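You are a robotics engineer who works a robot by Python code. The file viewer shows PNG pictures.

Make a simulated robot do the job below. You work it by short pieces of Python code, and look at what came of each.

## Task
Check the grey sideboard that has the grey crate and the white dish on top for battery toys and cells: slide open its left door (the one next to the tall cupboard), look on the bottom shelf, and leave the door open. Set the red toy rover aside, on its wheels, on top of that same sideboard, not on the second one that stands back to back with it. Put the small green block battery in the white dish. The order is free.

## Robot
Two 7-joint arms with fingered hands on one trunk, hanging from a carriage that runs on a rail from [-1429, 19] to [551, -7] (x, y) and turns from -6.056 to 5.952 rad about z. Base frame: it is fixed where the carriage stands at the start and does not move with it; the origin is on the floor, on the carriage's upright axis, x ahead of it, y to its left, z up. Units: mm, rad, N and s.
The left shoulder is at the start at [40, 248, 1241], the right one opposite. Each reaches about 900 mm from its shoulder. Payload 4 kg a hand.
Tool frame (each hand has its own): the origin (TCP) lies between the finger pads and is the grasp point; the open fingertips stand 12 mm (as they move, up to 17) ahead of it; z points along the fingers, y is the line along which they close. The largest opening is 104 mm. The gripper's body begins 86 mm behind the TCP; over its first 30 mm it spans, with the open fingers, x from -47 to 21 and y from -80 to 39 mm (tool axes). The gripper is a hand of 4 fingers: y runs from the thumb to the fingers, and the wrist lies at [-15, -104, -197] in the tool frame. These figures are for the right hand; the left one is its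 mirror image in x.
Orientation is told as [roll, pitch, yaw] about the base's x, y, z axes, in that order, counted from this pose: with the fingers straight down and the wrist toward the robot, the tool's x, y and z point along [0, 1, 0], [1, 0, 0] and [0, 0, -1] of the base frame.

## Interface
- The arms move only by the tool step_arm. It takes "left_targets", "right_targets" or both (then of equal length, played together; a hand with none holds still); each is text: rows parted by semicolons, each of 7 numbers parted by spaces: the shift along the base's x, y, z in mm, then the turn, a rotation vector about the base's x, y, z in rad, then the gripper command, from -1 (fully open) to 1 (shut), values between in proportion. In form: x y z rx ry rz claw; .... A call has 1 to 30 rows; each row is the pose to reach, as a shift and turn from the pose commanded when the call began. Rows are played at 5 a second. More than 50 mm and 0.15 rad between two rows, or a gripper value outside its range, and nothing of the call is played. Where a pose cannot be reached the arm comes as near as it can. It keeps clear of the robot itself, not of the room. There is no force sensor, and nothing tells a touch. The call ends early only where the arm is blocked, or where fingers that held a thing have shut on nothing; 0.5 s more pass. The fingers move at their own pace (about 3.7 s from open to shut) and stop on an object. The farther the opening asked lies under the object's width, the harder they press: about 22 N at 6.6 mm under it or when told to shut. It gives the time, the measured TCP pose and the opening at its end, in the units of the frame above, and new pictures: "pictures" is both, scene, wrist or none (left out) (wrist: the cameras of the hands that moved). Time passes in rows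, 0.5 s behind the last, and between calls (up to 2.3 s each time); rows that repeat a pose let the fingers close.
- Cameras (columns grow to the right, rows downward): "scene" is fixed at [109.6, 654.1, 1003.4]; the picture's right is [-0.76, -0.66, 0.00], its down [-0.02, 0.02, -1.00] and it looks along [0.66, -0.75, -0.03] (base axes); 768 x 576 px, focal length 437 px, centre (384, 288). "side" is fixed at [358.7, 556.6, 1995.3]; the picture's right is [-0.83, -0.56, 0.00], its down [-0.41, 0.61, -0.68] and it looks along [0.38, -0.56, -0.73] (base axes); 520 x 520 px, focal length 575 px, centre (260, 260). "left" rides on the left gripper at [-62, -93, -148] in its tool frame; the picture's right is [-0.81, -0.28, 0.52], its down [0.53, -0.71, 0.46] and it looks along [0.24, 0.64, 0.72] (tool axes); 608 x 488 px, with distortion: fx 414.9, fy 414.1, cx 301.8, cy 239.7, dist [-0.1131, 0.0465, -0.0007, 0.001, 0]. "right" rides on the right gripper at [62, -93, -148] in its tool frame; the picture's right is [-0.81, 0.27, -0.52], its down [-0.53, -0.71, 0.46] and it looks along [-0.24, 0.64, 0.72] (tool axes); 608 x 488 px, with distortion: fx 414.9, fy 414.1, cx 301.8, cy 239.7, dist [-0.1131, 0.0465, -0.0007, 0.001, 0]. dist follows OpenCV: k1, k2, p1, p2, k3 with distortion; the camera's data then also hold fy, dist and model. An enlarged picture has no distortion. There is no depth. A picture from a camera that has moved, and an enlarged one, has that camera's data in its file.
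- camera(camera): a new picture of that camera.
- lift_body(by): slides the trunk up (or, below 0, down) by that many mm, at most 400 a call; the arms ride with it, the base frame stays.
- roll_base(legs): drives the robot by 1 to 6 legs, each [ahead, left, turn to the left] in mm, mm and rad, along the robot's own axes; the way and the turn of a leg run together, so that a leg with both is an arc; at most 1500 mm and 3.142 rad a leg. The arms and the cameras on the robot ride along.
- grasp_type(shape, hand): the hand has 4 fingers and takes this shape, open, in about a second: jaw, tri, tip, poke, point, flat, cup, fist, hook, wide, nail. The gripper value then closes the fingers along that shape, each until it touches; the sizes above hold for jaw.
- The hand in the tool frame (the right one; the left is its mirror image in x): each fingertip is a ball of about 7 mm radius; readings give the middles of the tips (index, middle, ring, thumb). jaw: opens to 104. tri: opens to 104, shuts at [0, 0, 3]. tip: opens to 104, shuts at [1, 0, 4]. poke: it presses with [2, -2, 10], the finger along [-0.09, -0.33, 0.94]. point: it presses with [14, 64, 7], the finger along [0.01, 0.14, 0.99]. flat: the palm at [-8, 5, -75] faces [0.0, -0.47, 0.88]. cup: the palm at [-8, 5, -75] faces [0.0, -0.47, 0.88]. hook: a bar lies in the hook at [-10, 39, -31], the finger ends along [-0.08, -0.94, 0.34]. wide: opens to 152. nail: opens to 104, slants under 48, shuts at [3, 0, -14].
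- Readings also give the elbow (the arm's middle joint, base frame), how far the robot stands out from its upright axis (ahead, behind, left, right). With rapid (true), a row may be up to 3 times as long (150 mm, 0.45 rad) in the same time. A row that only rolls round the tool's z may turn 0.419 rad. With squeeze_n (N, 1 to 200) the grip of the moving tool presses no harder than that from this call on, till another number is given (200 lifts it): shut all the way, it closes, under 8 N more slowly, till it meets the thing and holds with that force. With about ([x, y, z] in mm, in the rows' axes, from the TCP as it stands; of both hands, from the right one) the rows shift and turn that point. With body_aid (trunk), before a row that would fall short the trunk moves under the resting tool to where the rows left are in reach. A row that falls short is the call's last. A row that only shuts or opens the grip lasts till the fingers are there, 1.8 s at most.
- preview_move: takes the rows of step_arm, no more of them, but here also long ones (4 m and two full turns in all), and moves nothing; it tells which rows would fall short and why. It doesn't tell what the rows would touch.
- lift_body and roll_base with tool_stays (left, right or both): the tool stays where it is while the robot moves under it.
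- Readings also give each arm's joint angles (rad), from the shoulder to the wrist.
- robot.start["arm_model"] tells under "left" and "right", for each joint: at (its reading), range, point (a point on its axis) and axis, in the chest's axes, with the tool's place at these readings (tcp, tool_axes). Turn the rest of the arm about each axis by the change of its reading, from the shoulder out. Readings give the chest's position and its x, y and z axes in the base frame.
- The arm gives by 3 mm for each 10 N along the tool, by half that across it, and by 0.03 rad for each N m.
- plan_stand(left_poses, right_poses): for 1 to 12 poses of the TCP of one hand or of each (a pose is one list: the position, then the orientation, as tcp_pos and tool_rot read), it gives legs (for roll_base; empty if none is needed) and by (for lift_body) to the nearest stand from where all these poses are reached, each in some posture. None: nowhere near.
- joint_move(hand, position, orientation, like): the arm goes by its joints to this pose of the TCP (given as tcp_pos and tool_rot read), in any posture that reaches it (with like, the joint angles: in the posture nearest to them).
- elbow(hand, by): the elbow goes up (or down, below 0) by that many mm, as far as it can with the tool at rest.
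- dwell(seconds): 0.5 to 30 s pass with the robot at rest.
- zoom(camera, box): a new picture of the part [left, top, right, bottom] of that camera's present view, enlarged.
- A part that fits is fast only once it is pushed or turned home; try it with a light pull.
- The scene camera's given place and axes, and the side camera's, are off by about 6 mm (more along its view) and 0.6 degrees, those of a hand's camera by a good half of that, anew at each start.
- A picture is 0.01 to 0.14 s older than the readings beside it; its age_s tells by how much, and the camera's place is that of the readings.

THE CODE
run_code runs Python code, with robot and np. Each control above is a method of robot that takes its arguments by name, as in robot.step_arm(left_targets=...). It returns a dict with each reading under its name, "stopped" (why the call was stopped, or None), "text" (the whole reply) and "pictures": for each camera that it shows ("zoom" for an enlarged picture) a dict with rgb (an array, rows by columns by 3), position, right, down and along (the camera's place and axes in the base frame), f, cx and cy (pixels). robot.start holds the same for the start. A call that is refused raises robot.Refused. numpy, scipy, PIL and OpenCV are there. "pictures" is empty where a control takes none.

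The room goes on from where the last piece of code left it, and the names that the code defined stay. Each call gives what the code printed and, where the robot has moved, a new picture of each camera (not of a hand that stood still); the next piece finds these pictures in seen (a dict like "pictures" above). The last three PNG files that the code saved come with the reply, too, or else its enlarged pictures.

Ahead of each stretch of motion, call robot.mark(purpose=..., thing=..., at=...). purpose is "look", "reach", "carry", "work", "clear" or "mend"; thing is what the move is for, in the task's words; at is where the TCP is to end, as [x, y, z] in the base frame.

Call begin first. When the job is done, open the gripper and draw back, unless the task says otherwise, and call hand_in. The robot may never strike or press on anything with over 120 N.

Request:
begin()

```text
The code runs in /workdir/runs/start0.
time: 0.0
left_tcp_pos: [596.5, 171.1, 1319.1]
left_tool_rot: [-0.001, 0.0, 0.0]
left_gripper_width: 103.7
left_shape: jaw
left_fingertips: [[-6.0, 57.8, 3.4], [10.9, 59.3, 3.6], [28.4, 59.8, 0.0], [-0.3, -59.2, 2.4]]
left_joint angles: [1.503, 0.398, -0.634, 1.517, 0.805, -2.011, 0.618]
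left_elbow: [345.0, 355.8, 1245.5]
right_tcp_pos: [524.5, -326.3, 1227.6]
right_tool_rot: [0.0, 0.001, -0.001]
right_gripper_width: 103.9
right_shape: jaw
right_fingertips: [[6.2, 57.3, 3.4], [-10.9, 59.2, 3.6], [-28.6, 59.4, -0.1], [-0.4, -58.2, 1.9]]
right_joint angles: [-0.201, 2.192, 0.431, 1.946, 1.806, -0.97, 0.688]
right_elbow: [110.1, -504.2, 1427.5]
trunk travel left (down, up): [-363.0, 400.0]
robot x, y, heading: [-1.2, -0.7, -0.003]
stands out: [673.0, 94.0, 438.0, 588.0]
chest position: [0.8, -0.2, 1242.1]
chest axes: [[1.0, 0.0, 0.0], [0.0, 1.0, 0.0], [0.0, 0.0, 1.0]]
at 0 s; pictures: scene, right, left, side
```

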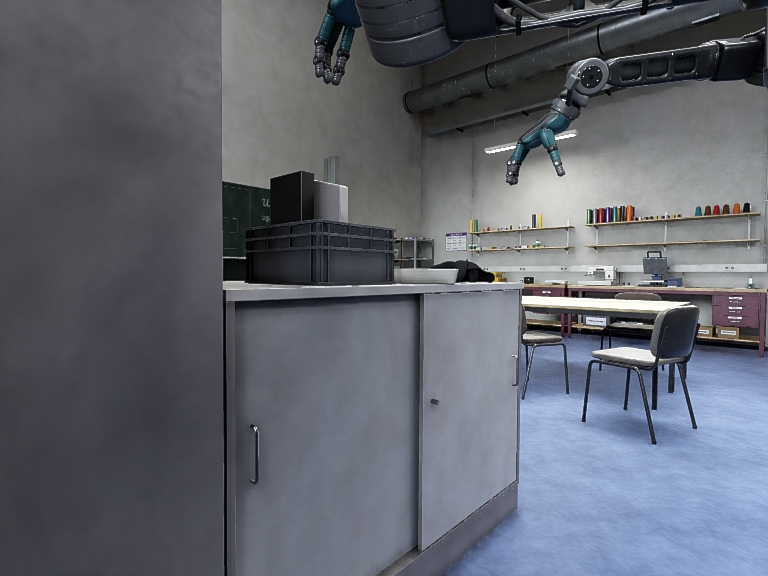

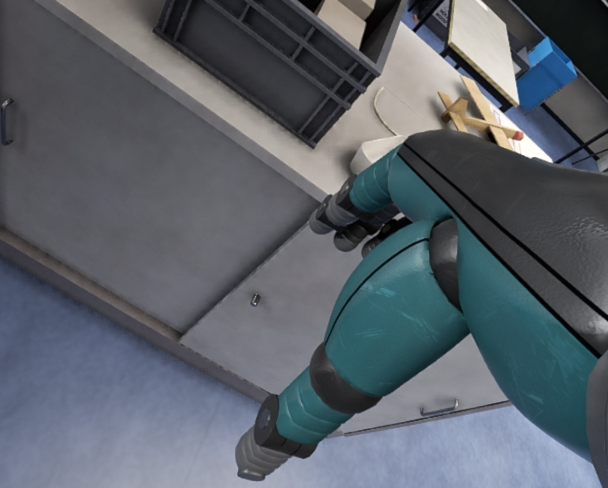

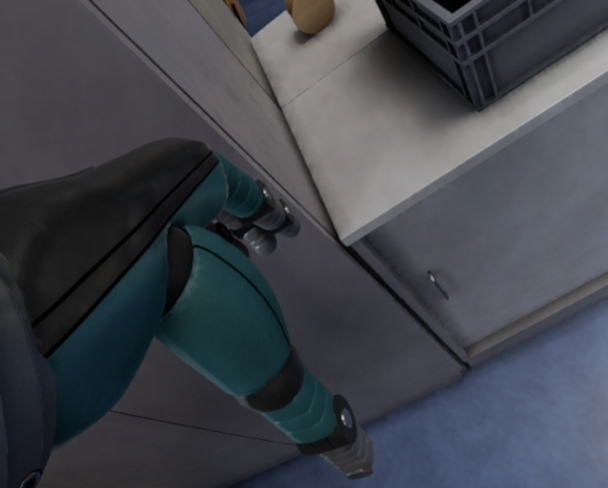

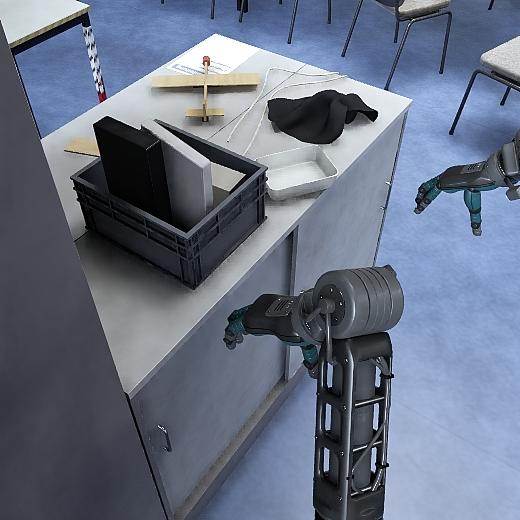

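```python
import json
S=robot.start
for k,v in S.items():
    if k not in('pictures','text'): print(k,v)
for c,p in S['pictures'].items():
    print(c,{k:v for k,v in p.items() if k!='rgb'})
```

```text
stopped None
time 0.0
left_tcp_pos [596.5, 171.1, 1319.1]
left_tool_rot [-0.001, 0.0, 0.0]
left_gripper_width 103.7
left_shape jaw
left_fingertips [[-6.0, 57.8, 3.4], [10.9, 59.3, 3.6], [28.4, 59.8, 0.0], [-0.3, -59.2, 2.4]]
left_joint angles [1.503, 0.398, -0.634, 1.517, 0.805, -2.011, 0.618]
left_elbow [345.0, 355.8, 1245.5]
right_tcp_pos [524.5, -326.3, 1227.6]
right_tool_rot [0.0, 0.001, -0.001]
right_gripper_width 103.9
right_shape jaw
right_fingertips [[6.2, 57.3, 3.4], [-10.9, 59.2, 3.6], [-28.6, 59.4, -0.1], [-0.4, -58.2, 1.9]]
right_joint angles [-0.201, 2.192, 0.431, 1.946, 1.806, -0.97, 0.688]
right_elbow [110.1, -504.2, 1427.5]
trunk travel left (down, up) [-363.0, 400.0]
robot x, y, heading [-1.2, -0.7, -0.003]
stands out [673.0, 94.0, 438.0, 588.0]
chest position [0.8, -0.2, 1242.1]
chest axes [[1.0, 0.0, 0.0], [0.0, 1.0, 0.0], [0.0, 0.0, 1.0]]
arm_model {'left': {'at': [1.50255, 0.39776, -0.6339, 1.51669, 0.80442, -2.0101, 0.61785], 'range': [[-1.15192, 2.96706], [-0.40143, 2.56563], [-2.56563, 2.56563], [0.03491, 2.51327], [-2.86234, 2.86234], [-2.00713, 2.00713], [-3.00197, 3.00197]], 'point': [[40.0, 176.5, 0.0], [40.0, 248.3, 0.0], [129.5, 286.0, -6.1], [347.2, 357.2, 3.9], [412.4, 311.0, 88.8], [492.1, 185.7, 276.1], [525.2, 185.7, 232.2]], 'axis': [[0.0, -1.0, 0.0], [0.0682, 0.0, 0.9977], [-0.9198, -0.3874, 0.0629], [0.271, -0.7428, -0.6122], [-0.3332, 0.5243, -0.7836], [-0.4626, -0.8151, -0.3487], [-0.6018, 0.0, 0.7986]], 'slides': [False, False, False, False, False, False, False], 'tcp': [596.5, 170.7, 78.8], 'tool_axes': [[0.0, 1.0, 0.0], [1.0, 0.0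, 0.0], [0.0, 0.0, -1.0]]}, 'right': {'at': [-0.20019, 2.19196, 0.43022, 1.94552, 1.80572, -0.9704, 0.68801], 'range': [[-1.15192, 2.96706], [-0.40143, 2.56563], [-2.56563, 2.56563], [0.03491, 2.51327], [-2.86234, 2.86234], [-2.00713, 2.00713], [-3.00197, 3.00197]], 'point': [[40.0, -176.5, 0.0], [40.0, -248.3, 0.0], [51.3, -327.4, 55.5], [107.0, -504.7, 189.8], [216.7, -466.3, 200.2], [419.7, -341.1, 184.0], [452.8, -341.2, 140.1]], 'axis': [[0.0, -1.0, 0.0], [-0.98, 0.0, 0.1989], [0.1157, -0.8132, 0.5704], [-0.2619, 0.529, 0.8072], [0.8493, 0.5236, -0.0676], [0.5068, -0.7727, 0.3823], [0.6019, -0.0003, -0.7986]], 'slides': [False, False, False, False, False, False, False], 'tcp': [524.1, -326.2, -13.2], 'tool_axes': [[0.0004, 1.0, -0.0001], [1.0, -0.0004, 0.0001], [0.0001, -0.0001, -1.0]]}}
scene {'position': array([ 109.6,  654.1, 1003.4]), 'right': array([-0.755 , -0.6557,  0.    ]), 'down': array([-0.0165,  0.019 , -0.9997]), 'along': array([ 0.6555, -0.7548, -0.0251]), 'f': 437.1, 'cx': 384.0, 'cy': 288.0, 'age_s': 0.079}
right {'position': array([ 431.8, -263.7, 1375.3]), 'right': array([ 0.2742, -0.8107,  0.5172]), 'down': array([-0.7137, -0.532 , -0.4557]), 'along': array([ 0.6446, -0.2442, -0.7245]), 'f': 414.9, 'cx': 301.8, 'cy': 239.7, 'fy': 414.1, 'dist': array([-0.1131,  0.0465, -0.0007,  0.001 ,  0.    ]), 'model': 'radial', 'age_s': 0.08}
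left {'position': array([ 503.2,  107.9, 1468.8]), 'right': array([-0.2752, -0.8113, -0.5158]), 'down': array([-0.7139,  0.5319, -0.4555]), 'along': array([ 0.6439,  0.2428, -0.7256]), 'f': 414.9, 'cx': 301.8, 'cy': 239.7, 'fy': 414.1, 'dist': array([-0.1131,  0.0465, -0.0007,  0.001 ,  0.    ]), 'model': 'radial', 'age_s': 0.104}
side {'position': array([ 358.7,  556.6, 1995.3]), 'right': array([-0.8272, -0.5619,  0.    ]), 'down': array([-0.4111,  0.6053, -0.6816]), 'along': array([ 0.383 , -0.5639, -0.7317]), 'f': 574.9, 'cx': 260.0, 'cy': 260.0, 'age_s': 0.097}
at 0 s; pictures: none, as the robot has not moved
```

```python
import cv2
from PIL import Image
from scipy.spatial.transform import Rotation as Rot
np.set_printoptions(precision=3,suppress=True,linewidth=150)
def ray(p,u,v):
    fx=p['f'];fy=p.get('fy',fx)
    if p.get('dist') is not None:
        K=np.array([[fx,0,p['cx']],[0,fy,p['cy']],[0,0,1.]])
        x,y=cv2.undistortPoints(np.array([[[u,v]]],float),K,np.array(p['dist'],float))[0,0]
    else:
        x,y=(u-p['cx'])/fx,(v-p['cy'])/fy
    d=np.array(p['along'])+x*np.array(p['right'])+y*np.array(p['down'])
    return np.array(p['position'],float),d/np.linalg.norm(d)
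def proj(p,X):
    X=np.array(X,float)-np.array(p['position'])
    x,y,z=X@np.array(p['right']),X@np.array(p['down']),X@np.array(p['along'])
    x,y=x/z,y/z
    if p.get('dist') is not None:
        k1,k2,p1,p2,k3=p['dist'];r=x*x+y*y;c=1+k1*r+k2*r*r+k3*r**3
        x,y=x*c+2*p1*x*y+p2*(r+2*x*x),y*c+p1*(r+2*y*y)+2*p2*x*y
    return np.stack([p['cx']+p['f']*x,p['cy']+p.get('fy',p['f'])*y],-1)
def tri(*obs):
    A=np.zeros((3,3));b=np.zeros(3);R=[ray(*o) for o in obs]
    for o,d in R:
        M=np.eye(3)-np.outer(d,d);A+=M;b+=M@o
    X=np.linalg.solve(A,b)
    return X,[round(float(np.linalg.norm(np.cross(X-o,d))),1) for o,d in R]
def onpl(p,u,v,ax,val):
    o,d=ray(p,u,v);return o+d*(val-o[ax])/d[ax]
def save(p,n,s=1):
    im=Image.fromarray(p['rgb'] if isinstance(p,dict) else p)
    if s!=1: im=im.resize((int(im.width*s),int(im.height*s)),Image.LANCZOS)
    im.save(n)
def Z(c,box):
    return robot.zoom(camera=c,box=box)['pictures']['zoom']
P0=S['pictures']
z1=Z('scene',[200,400,320,520]); z2=Z('side',[110,380,210,480]); z3=Z('left',[390,240,490,340])
for z in (z1,z2,z3): print({k:(v if k!='rgb' else v.shape) for k,v in z.items()})
```

```text
{'position': array([ 109.6,  654.1, 1003.4]), 'right': array([-0.755, -0.656,  0.   ]), 'down': array([-0.017,  0.019, -1.   ]), 'along': array([ 0.655, -0.755, -0.025]), 'f': 2098.2, 'cx': 979.2, 'cy': -537.6, 'age_s': 0.079, 'rgb': (576, 768, 3)}
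{'position': array([ 358.7,  556.6, 1995.3]), 'right': array([-0.827, -0.562,  0.   ]), 'down': array([-0.411,  0.605, -0.682]), 'along': array([ 0.383, -0.564, -0.732]), 'f': 2989.7, 'cx': 780.0, 'cy': -624.0, 'age_s': 0.097, 'rgb': (520, 520, 3)}
{'position': array([ 503.2,  107.9, 1468.8]), 'right': array([-0.275, -0.811, -0.516]), 'down': array([-0.714,  0.532, -0.456]), 'along': array([ 0.644,  0.243, -0.726]), 'f': 1959.1, 'cx': -361.8, 'cy': -1.8, 'age_s': 0.104, 'rgb': (486, 608, 3)}
at 0 s; pictures: 002_zoom.png, 003_zoom.png, 004_zoom.png
```

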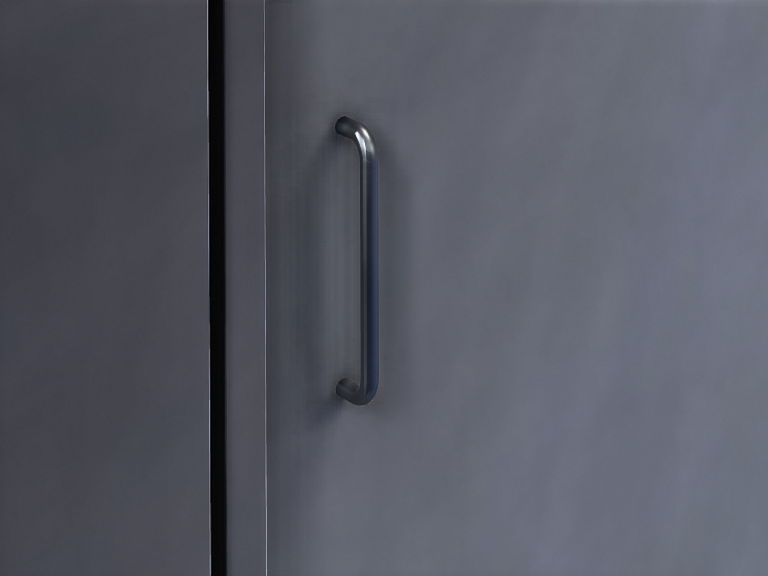

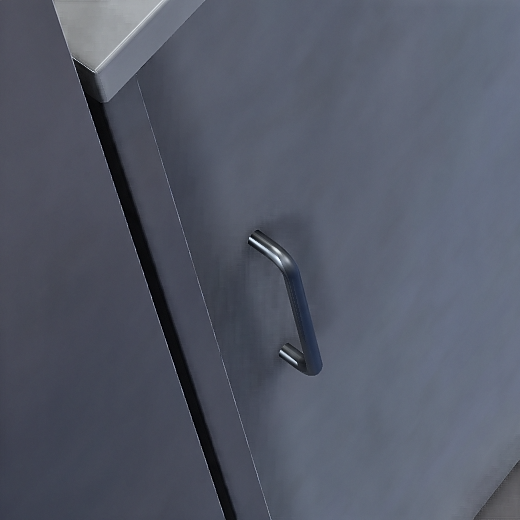

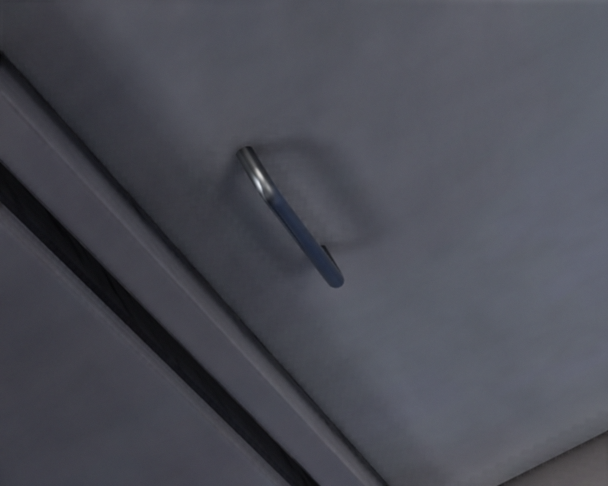

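```python
print('handle top root',tri((z1,342,125),(z2,254,237),(z3,244,151)))
print('handle bot root',tri((z1,343,388),(z2,284,351)))
print('handle top bend',tri((z1,368,147),(z2,290,267),(z3,266,190)))
print('handle bot bend',tri((z1,367,395),(z2,314,367),(z3,336,280)))
sc,sd,L,R=P0['scene'],P0['side'],P0['left'],P0['right']
print('top corner left front',tri((sc,226,290),(z2,98,72),(L,341,238)))
print('top corner right front',tri((sc,523,283),(sd,412,100)))
print('crate left front bottom',tri((sc,318,285),(sd,194,289),(L,478,110),(R,154,30)))
print('crate right front bottom',tri((sc,394,283),(sd,265,220),(R,313,148)))
print('lock',tri((sc,436,402),(R,255,300)))
print('right door left edge bottom',tri((sc,421,551),(sd,287,380),(R,180,341)))
print('right door left edge top',tri((sc,423,295),(sd,297,229)))
print('handle right door',tri((sc,517,370),(R,440,411)))
z4=Z('side',[60,200,260,400]); z5=Z('side',[220,80,420,280]); z6=Z('scene',[200,140,540,330])
```

```text
handle top root (array([936.57 , 139.702, 681.487]), [2.7, 6.0, 4.2])
handle bot root (array([935.374, 143.448, 565.572]), [4.1, 4.1])
handle top bend (array([915.762, 140.276, 676.86 ]), [2.8, 5.5, 3.0])
handle bot bend (array([917.194, 139.62 , 565.184]), [2.4, 5.8, 4.6])
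top corner left front (array([901.287, 215.007, 976.443]), [2.7, 4.7, 3.0])
top corner right front (array([  875.98 , -1103.493,   977.097]), [7.7, 7.7])
crate left front bottom (array([961.795, -66.513, 982.278]), [4.4, 3.4, 3.4, 3.2])
crate right front bottom (array([ 954.327, -356.165,  982.773]), [6.1, 8.2, 2.7])
lock (array([ 879.884, -471.35 ,  616.28 ]), [6.4, 6.4])
right door left edge bottom (array([ 903.607, -428.159,  150.933]), [5.0, 5.1, 3.2])
right door left edge top (array([ 882.829, -401.783,  948.76 ]), [8.0, 8.0])
handle right door (array([  860.953, -1018.267,   629.932]), [7.3, 7.3])
at 0 s; pictures: 005_zoom.png, 006_zoom.png, 007_zoom.png
```

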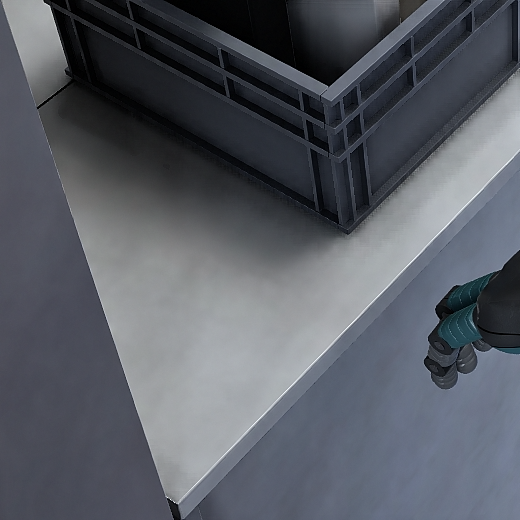

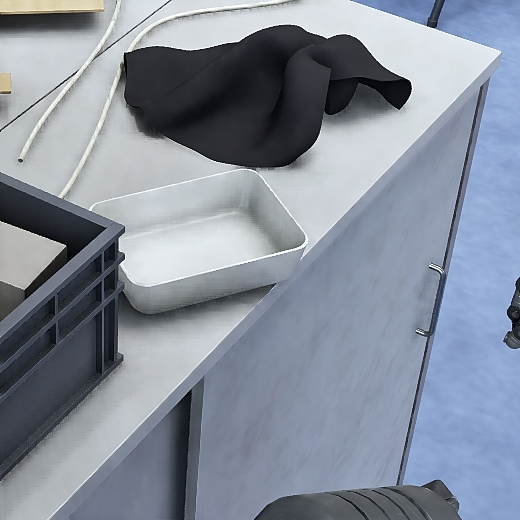

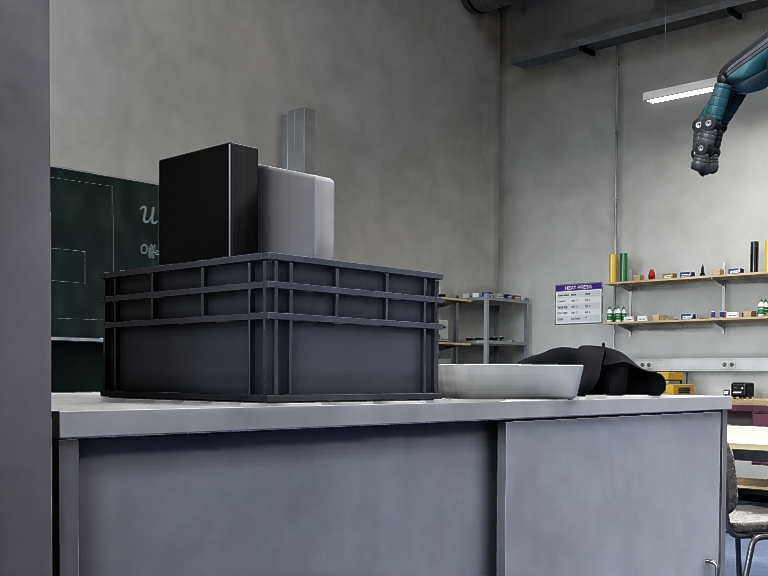

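```python
from PIL import ImageDraw
R0=np.array([[0,1,0],[1,0,0],[0,0,-1.]]).T
def Rtool(rpy): return Rot.from_euler('xyz',rpy).as_matrix()@R0
def rpy_of(Rm): return Rot.from_matrix(Rm@R0.T).as_euler('xyz')
AM=S['arm_model']
def fk(h,q):
    m=AM[h];Rm=np.eye(3);t=np.zeros(3);pts=[];axs=[]
    for i in range(7):
        a=np.array(m['axis'][i]);a=a/np.linalg.norm(a);p=np.array(m['point'][i])
        pts.append(Rm@p+t);axs.append(Rm@a)
        Ri=Rot.from_rotvec(a*(q[i]-m['at'][i])).as_matrix()
        t=Rm@(p-Ri@p)+t;Rm=Rm@Ri
    return Rm@np.array(m['tcp'])+t,Rm@np.array(m['tool_axes']).T,np.array(pts),np.array(axs)
print(fk('left',[0]*7))
def tips(st,h):
    return np.array(st[h+'_tcp_pos'])+np.array(st[h+'_fingertips'])@Rtool(st[h+'_tool_rot']).T
def Zat(c,p,X,w):
    u,v=proj(p,X);H,W=p['rgb'].shape[:2];h=w*H/W
    l=min(max(u-w/2,0),W-w);t=min(max(v-h/2,0),H-h)
    return Z(c,[int(l),int(t),int(l+w),int(t+h)])
def mark(p,Xs,col=(255,0,0),r=3):
    im=Image.fromarray(p['rgb']).copy();d=ImageDraw.Draw(im)
    for X in Xs:
        u,v=proj(p,X);d.ellipse([u-r,v-r,u+r,v+r],outline=col)
    return np.array(im)
tl,tr=tips(S,'left'),tips(S,'right')
a=Zat('scene',sc,tl[1],128);b=Zat('scene',sc,(tr[1]+tr[3])/2,128)
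c=Zat('side',sd,(tl[1]+tl[3])/2,120);d=Zat('side',sd,(tr[1]+tr[3])/2,100)
save(np.hstack([mark(a,tl),mark(b,tr)]),'a.png');save(np.hstack([mark(c,tl),mark(d,tr)]),'b.png')
save(np.hstack([mark(L,tl),mark(R,tr)]),'c.png')
fa,fb,fc,fd=a,b,c,d
```

```text
(array([   4.704,  233.367, -896.397]), array([[ 0.   ,  0.799, -0.602],
       [ 1.   , -0.   , -0.   ],
       [-0.   , -0.602, -0.799]]), array([[  40.   ,  176.5  ,    0.   ],
       [  40.   ,  248.3  ,    0.   ],
       [  40.017,  248.308,  -97.308],
       [  70.815,  248.331, -324.495],
       [  40.118,  248.326, -436.973],
       [  40.071,  248.375, -675.999],
       [  40.083,  248.379, -730.979]]), array([[ 0., -1.,  0.],
       [ 1.,  0., -0.],
       [ 0., -0.,  1.],
       [-0., -1., -0.],
       [ 0., -0.,  1.],
       [-0., -1.,  0.],
       [ 0.,  0.,  1.]]))
at 0 s; pictures: a.png, b.png, c.png
```

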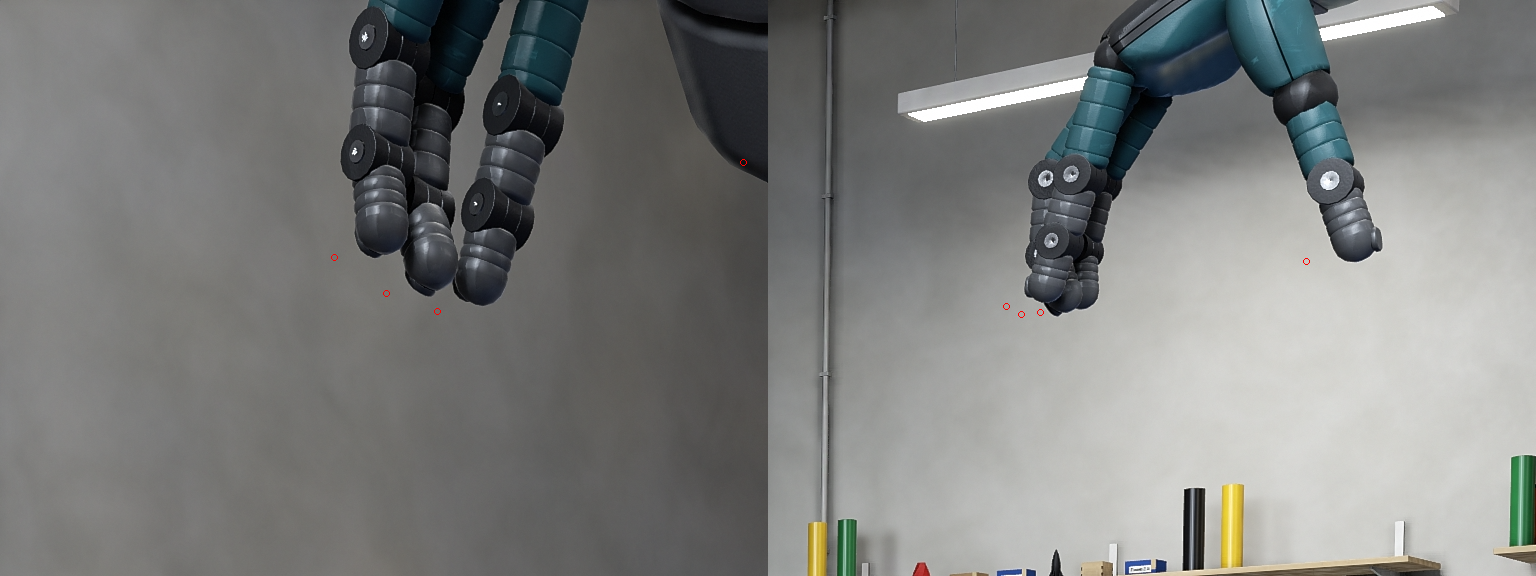

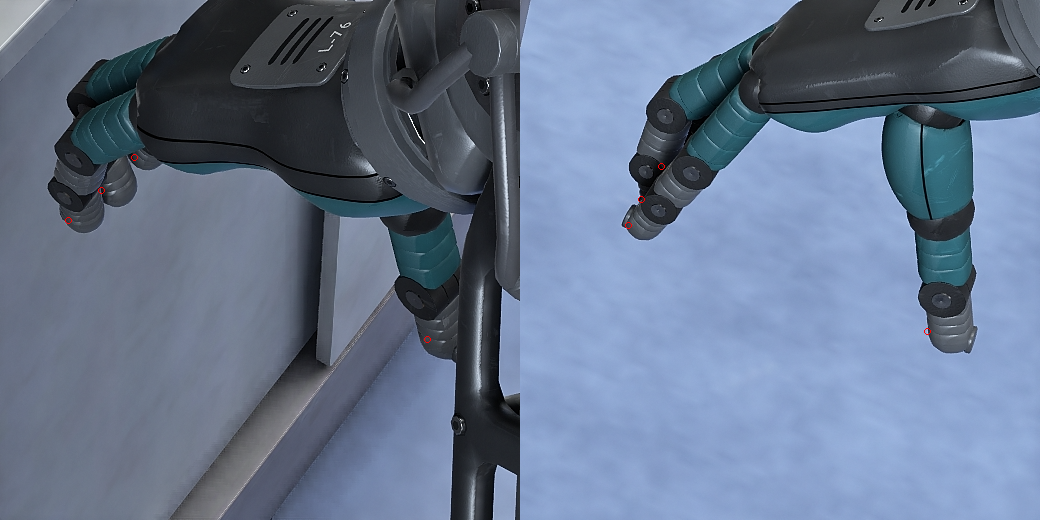

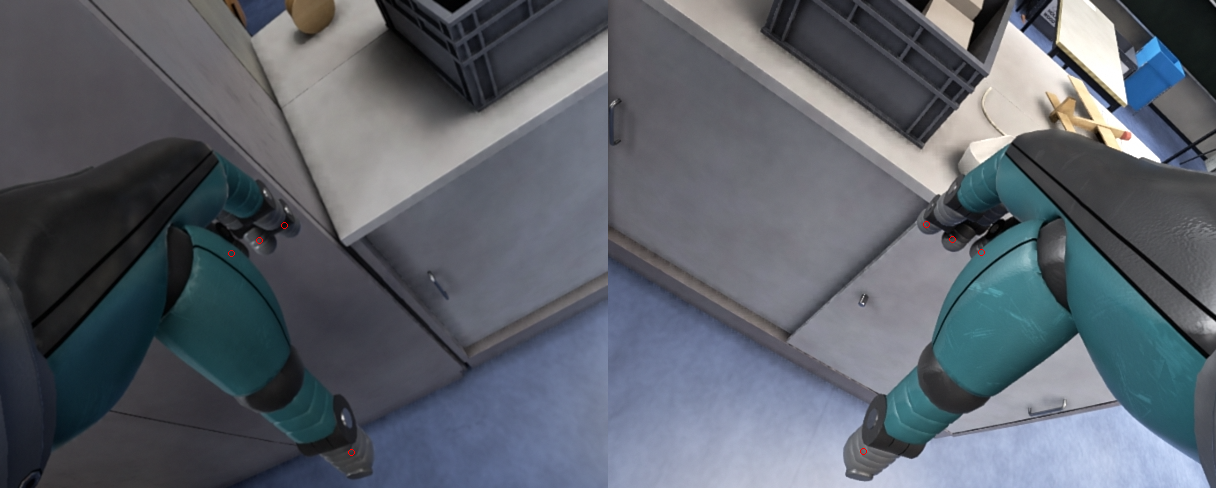

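```python
feat={'corner':[901,215,976],'crateLB':[962,-66,982],'crateRB':[954,-356,982],'crateLT':[962,-66,1140],'crateRT':[954,-356,1140],'doorB':[903,-428,150],'cornerR':[880,-1103,977],'handle':[925,140,622],'lock':[885,-471,616]}
ZZ={}
def mosaic(names,cams,fn,w=None):
    rows=[]
    for n in names:
        row=[]
        for c in cams:
            p=P0[c];u,v=proj(p,feat[n]);H,W=p['rgb'].shape[:2]
            t=np.zeros((300,300,3),np.uint8)
            if 0<u<W and 0<v<H:
                z=Zat(c,p,feat[n],int(W/6)+1);u,v=proj(z,feat[n]);H,W=z['rgb'].shape[:2]
                l=int(min(max(u-150,0),W-300));tp=int(min(max(v-150,0),H-300))
                zz=dict(z);zz['rgb']=z['rgb'][tp:tp+300,l:l+300];zz['cx']=z['cx']-l+300*len(row);zz['cy']=z['cy']-tp+300*len(rows)
                ZZ[n,c]=zz;t=(255*(zz['rgb']/255.)**0.7).astype(np.uint8)
            row.append(t)
        rows.append(np.hstack(row))
    save(np.vstack(rows),fn)
cams=['scene','side','left','right']
mosaic(['corner','crateLB','crateRB'],cams,'a.png');mosaic(['crateLT','crateRT','doorB'],cams,'b.png');mosaic(['cornerR','handle','lock'],cams,'c.png')
```

```text
at 0 s; pictures: a.png, b.png, c.png
```

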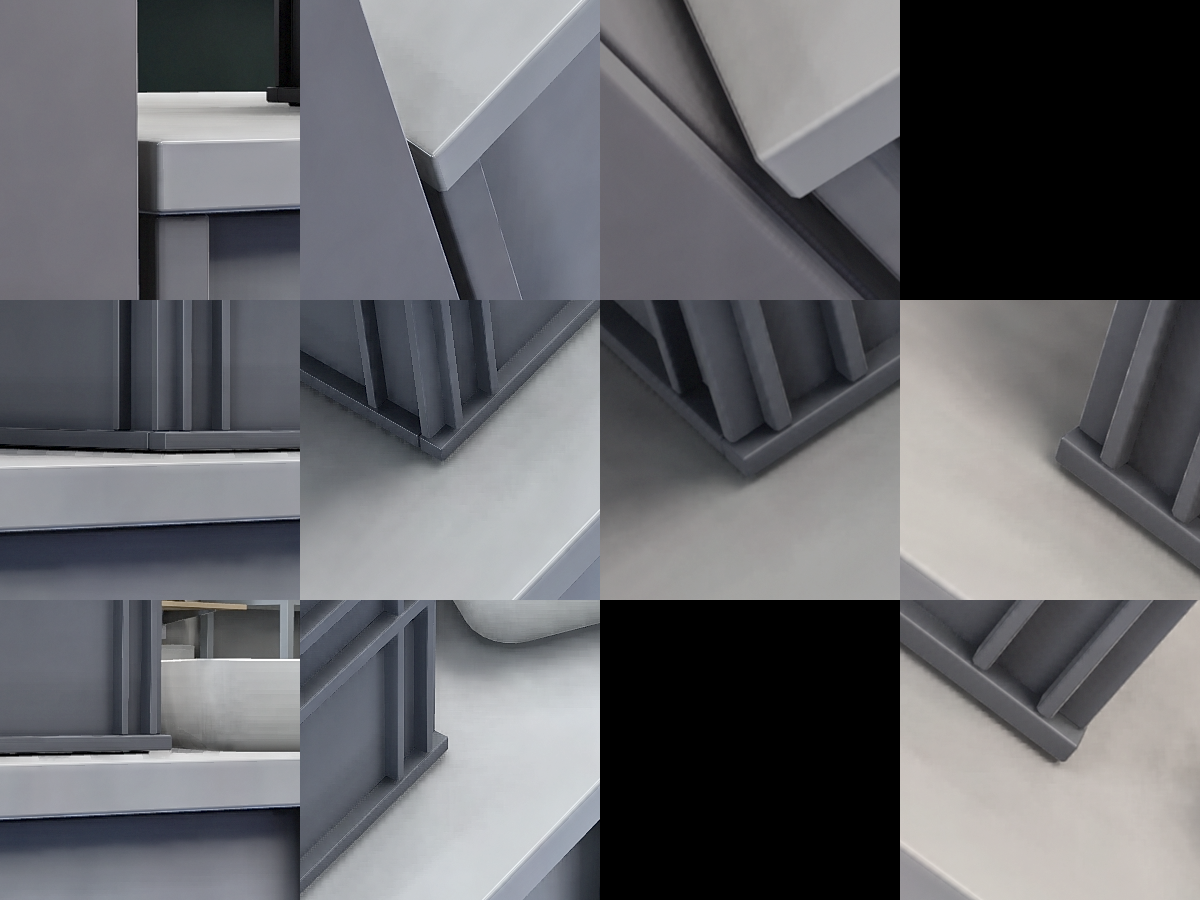

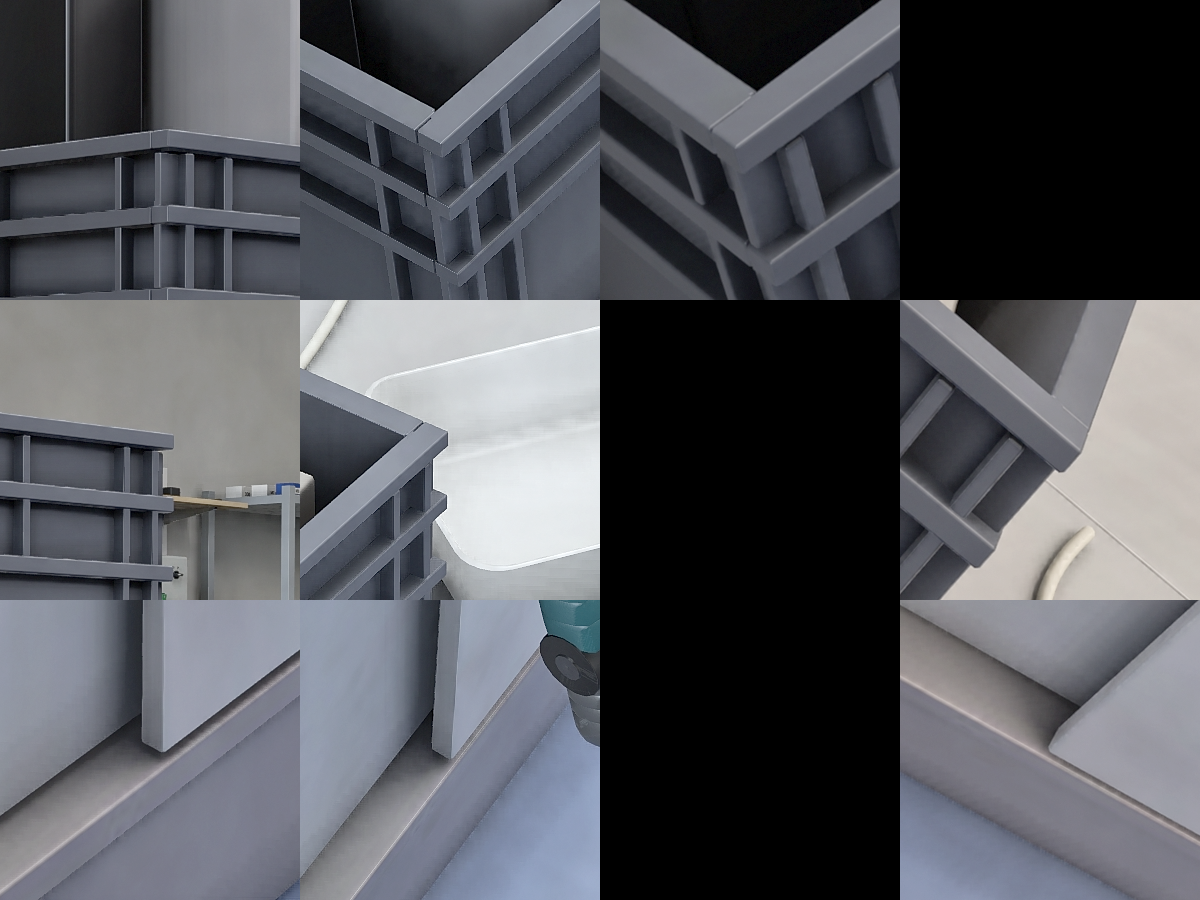

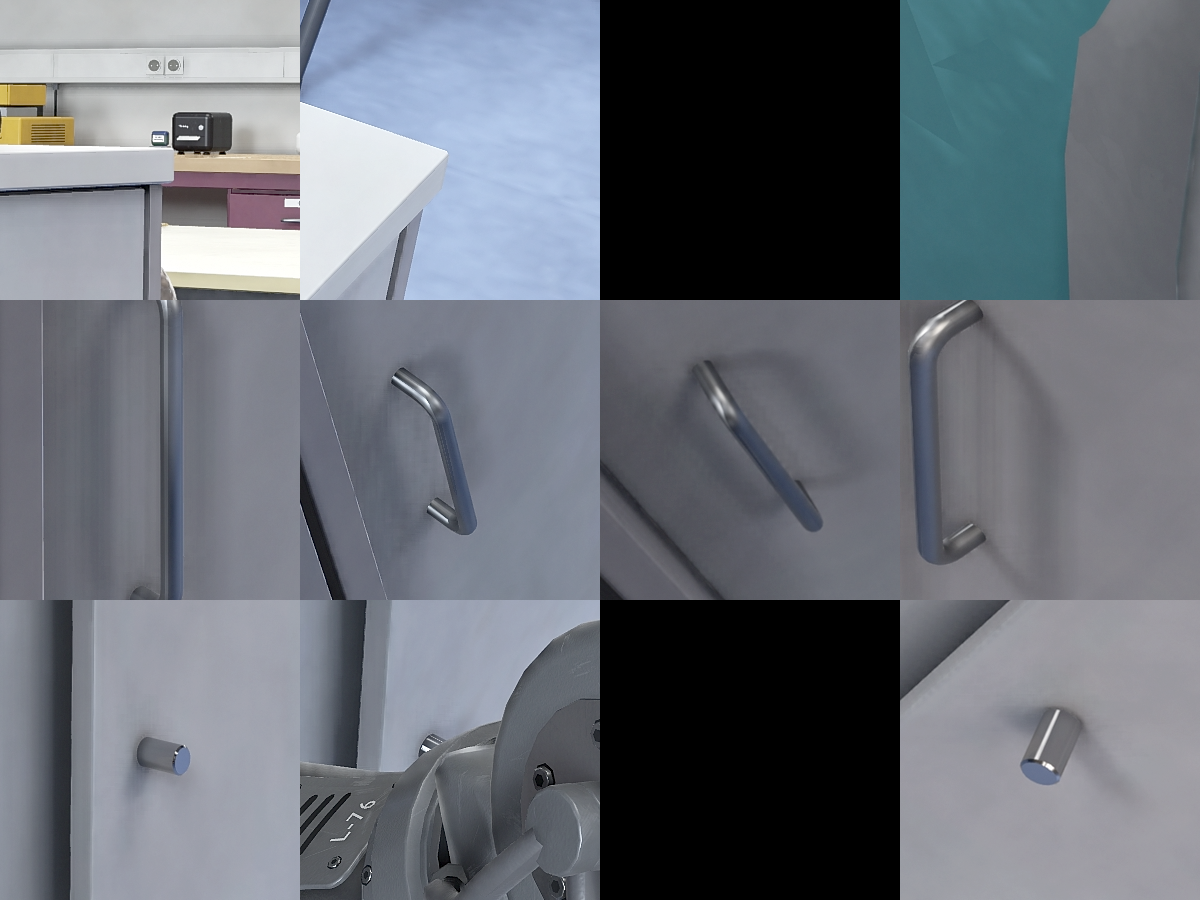

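```python
from scipy.optimize import least_squares
OBS=[] # (name, cam, pic, u, v, sigma_px)
def ob(n,c,u,v,key=None,s=2.5): OBS.append((n,c,ZZ[key or n,c],u,v,s))
ob('corner','scene',160,141);ob('corner','side',435,155);ob('corner','left',760,160)
ob('cornerU','scene',160,212,'corner');ob('cornerU','side',444,192,'corner');ob('cornerU','left',797,198,'corner')
ob('crateLB','scene',164,450);ob('crateLB','side',442,460);ob('crateLB','left',747,476);ob('crateLB','right',1056,461)
ob('crateRB','scene',172,749);ob('crateRB','side',447,749);ob('crateRB','right',1063,762)
ob('crateLT','scene',166,129);ob('crateLT','side',439,143);ob('crateLT','left',735,149)
ob('crateRT','scene',174,435);ob('crateRT','side',448,432);ob('crateRT','right',1080,451)
ob('doorB','scene',162,752);ob('doorB','side',451,759);ob('doorB','right',1051,752)
ob('cornerR','scene',173,150);ob('cornerR','side',447,152)
ob('lock','scene',181,760);ob('lock','right',1041,772)
ob('hT','side',397,376,'handle');ob('hT','left',702,366,'handle');ob('hT','right',975,308,'handle');OBS.append(('hT','scene',z1,342,125,2.5))
ob('hB','side',433,506,'handle');ob('hB','right',978,532,'handle');OBS.append(('hB','scene',z1,343,388,2.5))
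KN={'tl0':tl[0],'tl1':tl[1],'tl2':tl[2],'tl3':tl[3],'tr0':tr[0],'tr1':tr[1],'tr3':tr[3]}
OBS+= [('tl0','scene',fa,483,281,6),('tl1','scene',fa,433,265,6),('tl2','scene',fa,381,229,6),('tr0','scene',fb,1047-768,284,5),('tr3','scene',fb,1352-768,241,5),
 ('tl2','side',fc,84,215,5),('tl1','side',fc,118,188,5),('tr0','side',fd,644-520,223,5),('tr3','side',fd,948-520,333,5),
 ('tl0','left',L,287,225,2.5),('tl1','left',L,261,241,2.5),('tr0','right',R,929-608,223,2.5),('tr1','right',R,954-608,239,2.5)]
COR={c:np.zeros(6) for c in cams}
def cor(p,c,x=None):
    x=COR[c] if x is None else x
    M=np.array([p['right'],p['down'],p['along']]).T
    q=dict(p);q['position']=np.array(p['position'])+M@x[:3]
    M=M@Rot.from_rotvec(x[3:]).as_matrix();q['right'],q['down'],q['along']=M.T
    return q
def BA():
    names=sorted({o[0] for o in OBS}-set(KN))
    X0=[tri(*[(o[2],o[3],o[4]) for o in OBS if o[0]==n])[0] for n in names]
    sig={'scene':[5,5,9,.009,.009,.009],'side':[5,5,9,.009,.009,.009],'left':[2.5,2.5,4,.005,.005,.005],'right':[2.5,2.5,4,.005,.005,.005]}
    def f(x):
        C={c:x[6*i:6*i+6] for i,c in enumerate(cams)};X=dict(zip(names,x[24:].reshape(-1,3)));X.update(KN)
        r=[(proj(cor(p,c,C[c]),X[n])-[u,v])/s for n,c,p,u,v,s in OBS]+[C[c]/sig[c] for c in cams]
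        r.append(np.array([X['corner'][2]-X['cornerR'][2],X['crateLB'][2]-X['crateRB'][2],X['crateLT'][2]-X['crateRT'][2],*(X['hT']-X['hB'])[:2]])/0.5)
        return np.concatenate(r)
    o=least_squares(f,np.r_[np.zeros(24),np.ravel(X0)],x_scale='jac')
    for i,c in enumerate(cams): COR[c]=o.x[6*i:6*i+6];print(c,COR[c][:3],np.degrees(COR[c][3:]))
    sdv=np.sqrt(np.diag(np.linalg.inv(o.jac.T@o.jac)))[24:].reshape(-1,3)
    X=dict(zip(names,o.x[24:].reshape(-1,3)))
    for n,s in zip(names,sdv): print(n,X[n],s)
    print('rms',np.sqrt(np.mean(o.fun**2)),abs(o.fun).max())
    return X
PT=BA()
print('bar', tri((cor(z1,'scene'),370,260),(cor(ZZ['handle','right'],'right'),926,455)))
for u,v,p,c in[(370,260,z1,'scene'),(926,455,ZZ['handle','right'],'right'),(455,468,ZZ['handle','side'],'side')]: print(onpl(cor(p,c),u,v,1,PT['hT'][1]))
```

```text
scene [-1.603  1.243 -0.647] [-0.472 -0.609 -0.558]
side [-5.97   3.941  4.45 ] [ 0.12   0.04  -0.218]
left [ 0.412  0.182 -2.143] [ 0.219 -0.509  0.089]
right [-1.232  0.516  0.047] [-0.025  0.067 -0.33 ]
corner [909.854 219.473 967.41 ] [1.766 1.213 1.73 ]
cornerR [  892.706 -1113.916   967.336] [3.331 5.208 1.784]
cornerU [910.194 219.845 944.137] [1.818 1.24  1.831]
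crateLB [971.047 -63.476 970.235] [1.879 1.36  1.821]
crateLT [ 971.017  -62.878 1137.461] [1.797 1.349 1.473]
crateRB [ 966.207 -362.384  970.33 ] [2.117 1.778 1.839]
crateRT [ 966.434 -362.331 1137.469] [2.025 1.549 1.475]
doorB [ 908.57  -433.971  131.182] [3.682 3.779 5.81 ]
hB [947.502 142.584 547.257] [2.62  1.668 3.543]
hT [947.629 142.459 667.947] [2.568 1.614 2.993]
lock [ 884.517 -476.917  598.226] [2.692 2.773 3.274]
rms 0.4272957850958249 1.778243358686796
bar (array([924.031, 142.436, 612.183]), [0.6, 0.6])
[924.828 142.459 612.376]
[924.041 142.459 611.195]
[925.01  142.459 609.759]
at 0 s; pictures: none, as the robot has not moved
```

```python
from scipy.spatial.transform import Slerp
from scipy.interpolate import PchipInterpolator
ST=dict(S)
def upd(r,pr=True):
    global ST
    ST={**ST,**{k:v for k,v in r.items() if k!='pictures'}}
    if pr:
        print('t',r.get('time'),'stopped',r.get('stopped'),'base',r.get('robot x, y, heading'),'chest',r.get('chest position'))
        for h in('left','right'):
            if h+'_tcp_pos' in r: print(' ',h,r[h+'_tcp_pos'],r[h+'_tool_rot'],'w',r[h+'_gripper_width'],'elb',r[h+'_elbow'],'q',r[h+'_joint angles'])
    return r
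def pose(h): return np.array(ST[h+'_tcp_pos'],float),Rtool(ST[h+'_tool_rot'])
def g_of(w): return float(np.clip(1-2*w/104.,-1,1))
GR={'left':-1.,'right':-1.}
def path(h,wps,v=40,w=0.12,n=None,start=None,ease=True):
    "wps: (pos,R,grip); smooth path through them"
    p0,Ra=start or pose(h)
    P=[p0];Rs=[Ra];G=[GR[h]]
    for p,Rm,g in wps:
        P.append(P[-1] if p is None else np.array(p,float));Rs.append(Rs[-1] if Rm is None else Rm);G.append(G[-1] if g is None else g)
    seg=[max(np.linalg.norm(P[i+1]-P[i])/v,Rot.from_matrix(Rs[i+1]@Rs[i].T).magnitude()/w,1e-3) for i in range(len(P)-1)]
    s=np.r_[0,np.cumsum(seg)]
    if n is None: n=int(np.ceil(s[-1]))+(2 if ease else 0)
    wt=np.ones(n)
    if ease and n>=4: wt[[0,-1]]=.35;wt[[1,-2]]=.75
    t=np.minimum(np.cumsum(wt)/wt.sum()*s[-1],s[-1])
    return list(zip(PchipInterpolator(s,np.array(P))(t),Slerp(s,Rot.from_matrix(Rs))(t).as_matrix(),np.interp(t,s,G)))
def rows(h,pl,start=None):
    p0,Ra=start or pose(h)
    return '; '.join(' '.join('%.4f'%x for x in[*(p-p0),*Rot.from_matrix(Rm@Ra.T).as_rotvec(),g]) for p,Rm,g in pl)
def play(h,pl,**k):
    r=robot.step_arm(**{h+'_targets':rows(h,pl)},**k);GR[h]=pl[-1][2];return upd(r)
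def prev(h,pl): 
    r=robot.preview_move(**{h+'_targets':rows(h,pl)});print(r['text']);return r
def chest(cx,hd,z): return np.array([cx,-0.0131*cx,z]),Rot.from_euler('z',hd).as_matrix()
def ik(h,p,Rm,q0,ch,it=60):
    c,C=ch;p=C.T@(np.array(p)-c);Rm=C.T@Rm;q=np.array(q0,float);lim=np.array(AM[h]['range'])
    for _ in range(it):
        t,Rt,pts,ax=fk(h,q);e=np.r_[(p-t)/300,Rot.from_matrix(Rm@Rt.T).as_rotvec()]
        if np.linalg.norm(e)<1e-3:break
        J=np.vstack([np.cross(ax,t-pts).T/300,ax.T]);dq=J.T@np.linalg.solve(J@J.T+1e-3*np.eye(6),e)
        q=np.clip(q+dq*min(1,.3/abs(dq).max()),lim[:,0],lim[:,1])
    return q,np.linalg.norm(e),pts@C.T+c
def Rz(a): return Rot.from_euler('z',a).as_matrix()
def Ry(a): return Rot.from_euler('y',a).as_matrix()
def Rx(a): return Rot.from_euler('x',a).as_matrix()
def Rdoor(pitch,yaw): return Rz(yaw)@Ry(pitch)@np.array([[0,0,-1],[0,1,0],[1,0,0.]]).T
Rd=Rdoor(np.radians(15),-0.013)
print(rpy_of(Rd))
q=np.array(S['left_joint angles']);p0,Ra=pose('left')
pl=path('left',[([800,142,620],Rd,g_of(40))],start=(p0-[0,0,363],Ra))
for p,Rm,g in pl[::2]+pl[-1:]:
    q,e,pts=ik('left',p,Rm,q,chest(0,0,879));print(q,round(e,3),pts[3],pts[5])
for s in np.linspace(0,1,6):
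    q,e,pts=ik('left',p,Rm,q,chest(280*s,-.9*s,879));print('roll',q,round(e,3),pts[3],pts[5])
for s in np.linspace(0,1,6):
    q,e,pts=ik('left',[926-6.5*s,142-500*s,608],Rdoor(np.radians(15),-0.013-.25*s),q,chest(280,-.9,879));print('slide',q,round(e,3),pts[3],pts[5])
r=prev('left',path('left',[([800,142,620+363],Rd,g_of(40))]));print({k:v for k,v in r.items() if k!='text'})
print(robot.plan_stand(left_poses=[[926,142,608,*rpy_of(Rd)],[923,-100,608,*rpy_of(Rd)],[920,-358,608,*rpy_of(Rd)]])['text'])
Lc,sdc=cor(L,'left'),cor(sd,'side')
print('seam',onpl(Lc,283,107,2,967.4),onpl(Lc,386,30,2,967.4),'tall cupboard foot',onpl(Lc,463,378,2,0),onpl(Lc,240,483,2,0))
```

```text
[-1.309  0.     1.558]
[ 1.472  0.409 -0.629  1.546  0.788 -1.987  0.653] 0.001 [345.94  360.635 873.752] [ 491.65   186.987 1144.152]
[ 1.345  0.445 -0.62   1.652  0.685 -1.875  0.824] 0.0 [338.607 371.741 836.074] [ 490.791  187.463 1095.655]
[ 1.204  0.471 -0.625  1.742  0.538 -1.745  1.029] 0.0 [326.483 379.525 795.613] [ 491.384  182.673 1037.601]
[ 1.073  0.476 -0.646  1.789  0.357 -1.619  1.249] 0.0 [312.617 380.417 758.705] [494.984 172.199 977.538]
[ 0.957  0.452 -0.677  1.783  0.145 -1.506  1.486] 0.0 [299.365 372.736 725.731] [502.597 156.411 916.52 ]
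[ 0.863  0.397 -0.708  1.718 -0.086 -1.411  1.741] 0.001 [288.541 355.315 697.283] [515.032 135.948 855.649]
[ 0.798  0.311 -0.732  1.588 -0.322 -1.335  2.019] 0.001 [281.637 328.044 675.287] [532.84  111.669 796.025]
[ 0.771  0.198 -0.744  1.386 -0.547 -1.279  2.328] 0.0 [280.819 291.647 663.656] [556.547  84.683 738.745]
[ 0.801  0.059 -0.748  1.088 -0.742 -1.242  2.682] 0.0 [289.137 246.5   668.824] [585.769  56.089 684.66 ]
[ 0.856 -0.036 -0.749  0.853 -0.829 -1.223  2.908] 0.001 [299.172 215.71  684.029] [604.007  40.153 656.59 ]
[ 0.856 -0.036 -0.749  0.853 -0.829 -1.223  2.908] 0.001 [299.172 215.71  684.029] [604.007  40.153 656.59 ]
roll [ 0.856 -0.036 -0.749  0.853 -0.829 -1.223  2.908] 0.001 [299.172 215.71  684.029] [604.007  40.153 656.59 ]
roll [ 0.563  0.274 -0.654  1.431 -0.798 -1.453  2.783] 0.001 [339.251 271.161 623.541] [603.984  40.243 656.569]
roll [ 0.282  0.507 -0.525  1.819 -0.784 -1.643  2.778] 0.0 [387.404 314.075 606.715] [604.164  40.164 656.567]
roll [-0.055  0.691 -0.358  2.124 -0.773 -1.828  2.856] 0.0 [444.634 352.83  620.832] [604.18   40.156 656.569]
roll [-0.473  0.789 -0.154  2.368 -0.784 -1.998  3.002] 0.001 [508.319 379.721 658.524] [604.183  40.157 656.571]
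roll [-0.893  0.431  0.051  2.513 -1.06  -1.878  3.002] 0.051 [476.24  368.876 670.563] [607.193  42.206 645.375]
slide [-0.655  0.522  0.267  2.282 -0.797 -1.717  2.927] 0.0 [541.297 338.164 641.079] [730.18   40.157 644.57 ]
slide [-0.345  0.554 -0.023  2.186 -0.886 -1.858  2.855] 0.0 [592.654 275.551 608.549] [724.038 -49.93  644.569]
slide [-0.041  0.486 -0.262  2.019 -0.963 -1.92   2.798] 0.0 [623.505 195.198 587.312] [ 718.394 -139.786  644.568]
slide [ 0.213  0.355 -0.422  1.789 -1.015 -1.921  2.784] 0.0 [636.231 109.404 583.339] [ 713.262 -229.438  644.569]
slide [ 0.438  0.195 -0.516  1.488 -1.037 -1.879  2.825] 0.0 [636.819  23.574 599.392] [ 708.653 -318.91   644.569]
slide [ 0.675  0.009 -0.558  1.072 -1.032 -1.794  2.936] 0.0 [627.756 -63.852 641.933] [ 704.57  -408.22   644.575]
every row is in reach
left fingertips at the last pose, as now bent (base frame): [[805.0, 199.0, 989.0], [802.0, 201.0, 972.0], [794.0, 202.0, 957.0], [801.0, 83.0, 983.0]]
{'stopped': None, 'every row is in reach': '', 'left fingertips at the last pose, as now bent (base frame)': [[805.0, 199.0, 989.0], [802.0, 201.0, 972.0], [794.0, 202.0, 957.0], [801.0, 83.0, 983.0]], 'pictures': {}}
legs: [[285.2, -3.7, 0.0], [0.0, 0.0, -1.571]]
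by: -300.0
seam [1321.15   210.096  967.4  ] [1322.81   -62.951  967.4  ] tall cupboard foot [903.543 254.527   0.   ] [ 912.078 1228.719   -0.   ]
at 0 s; pictures: scene, side
```

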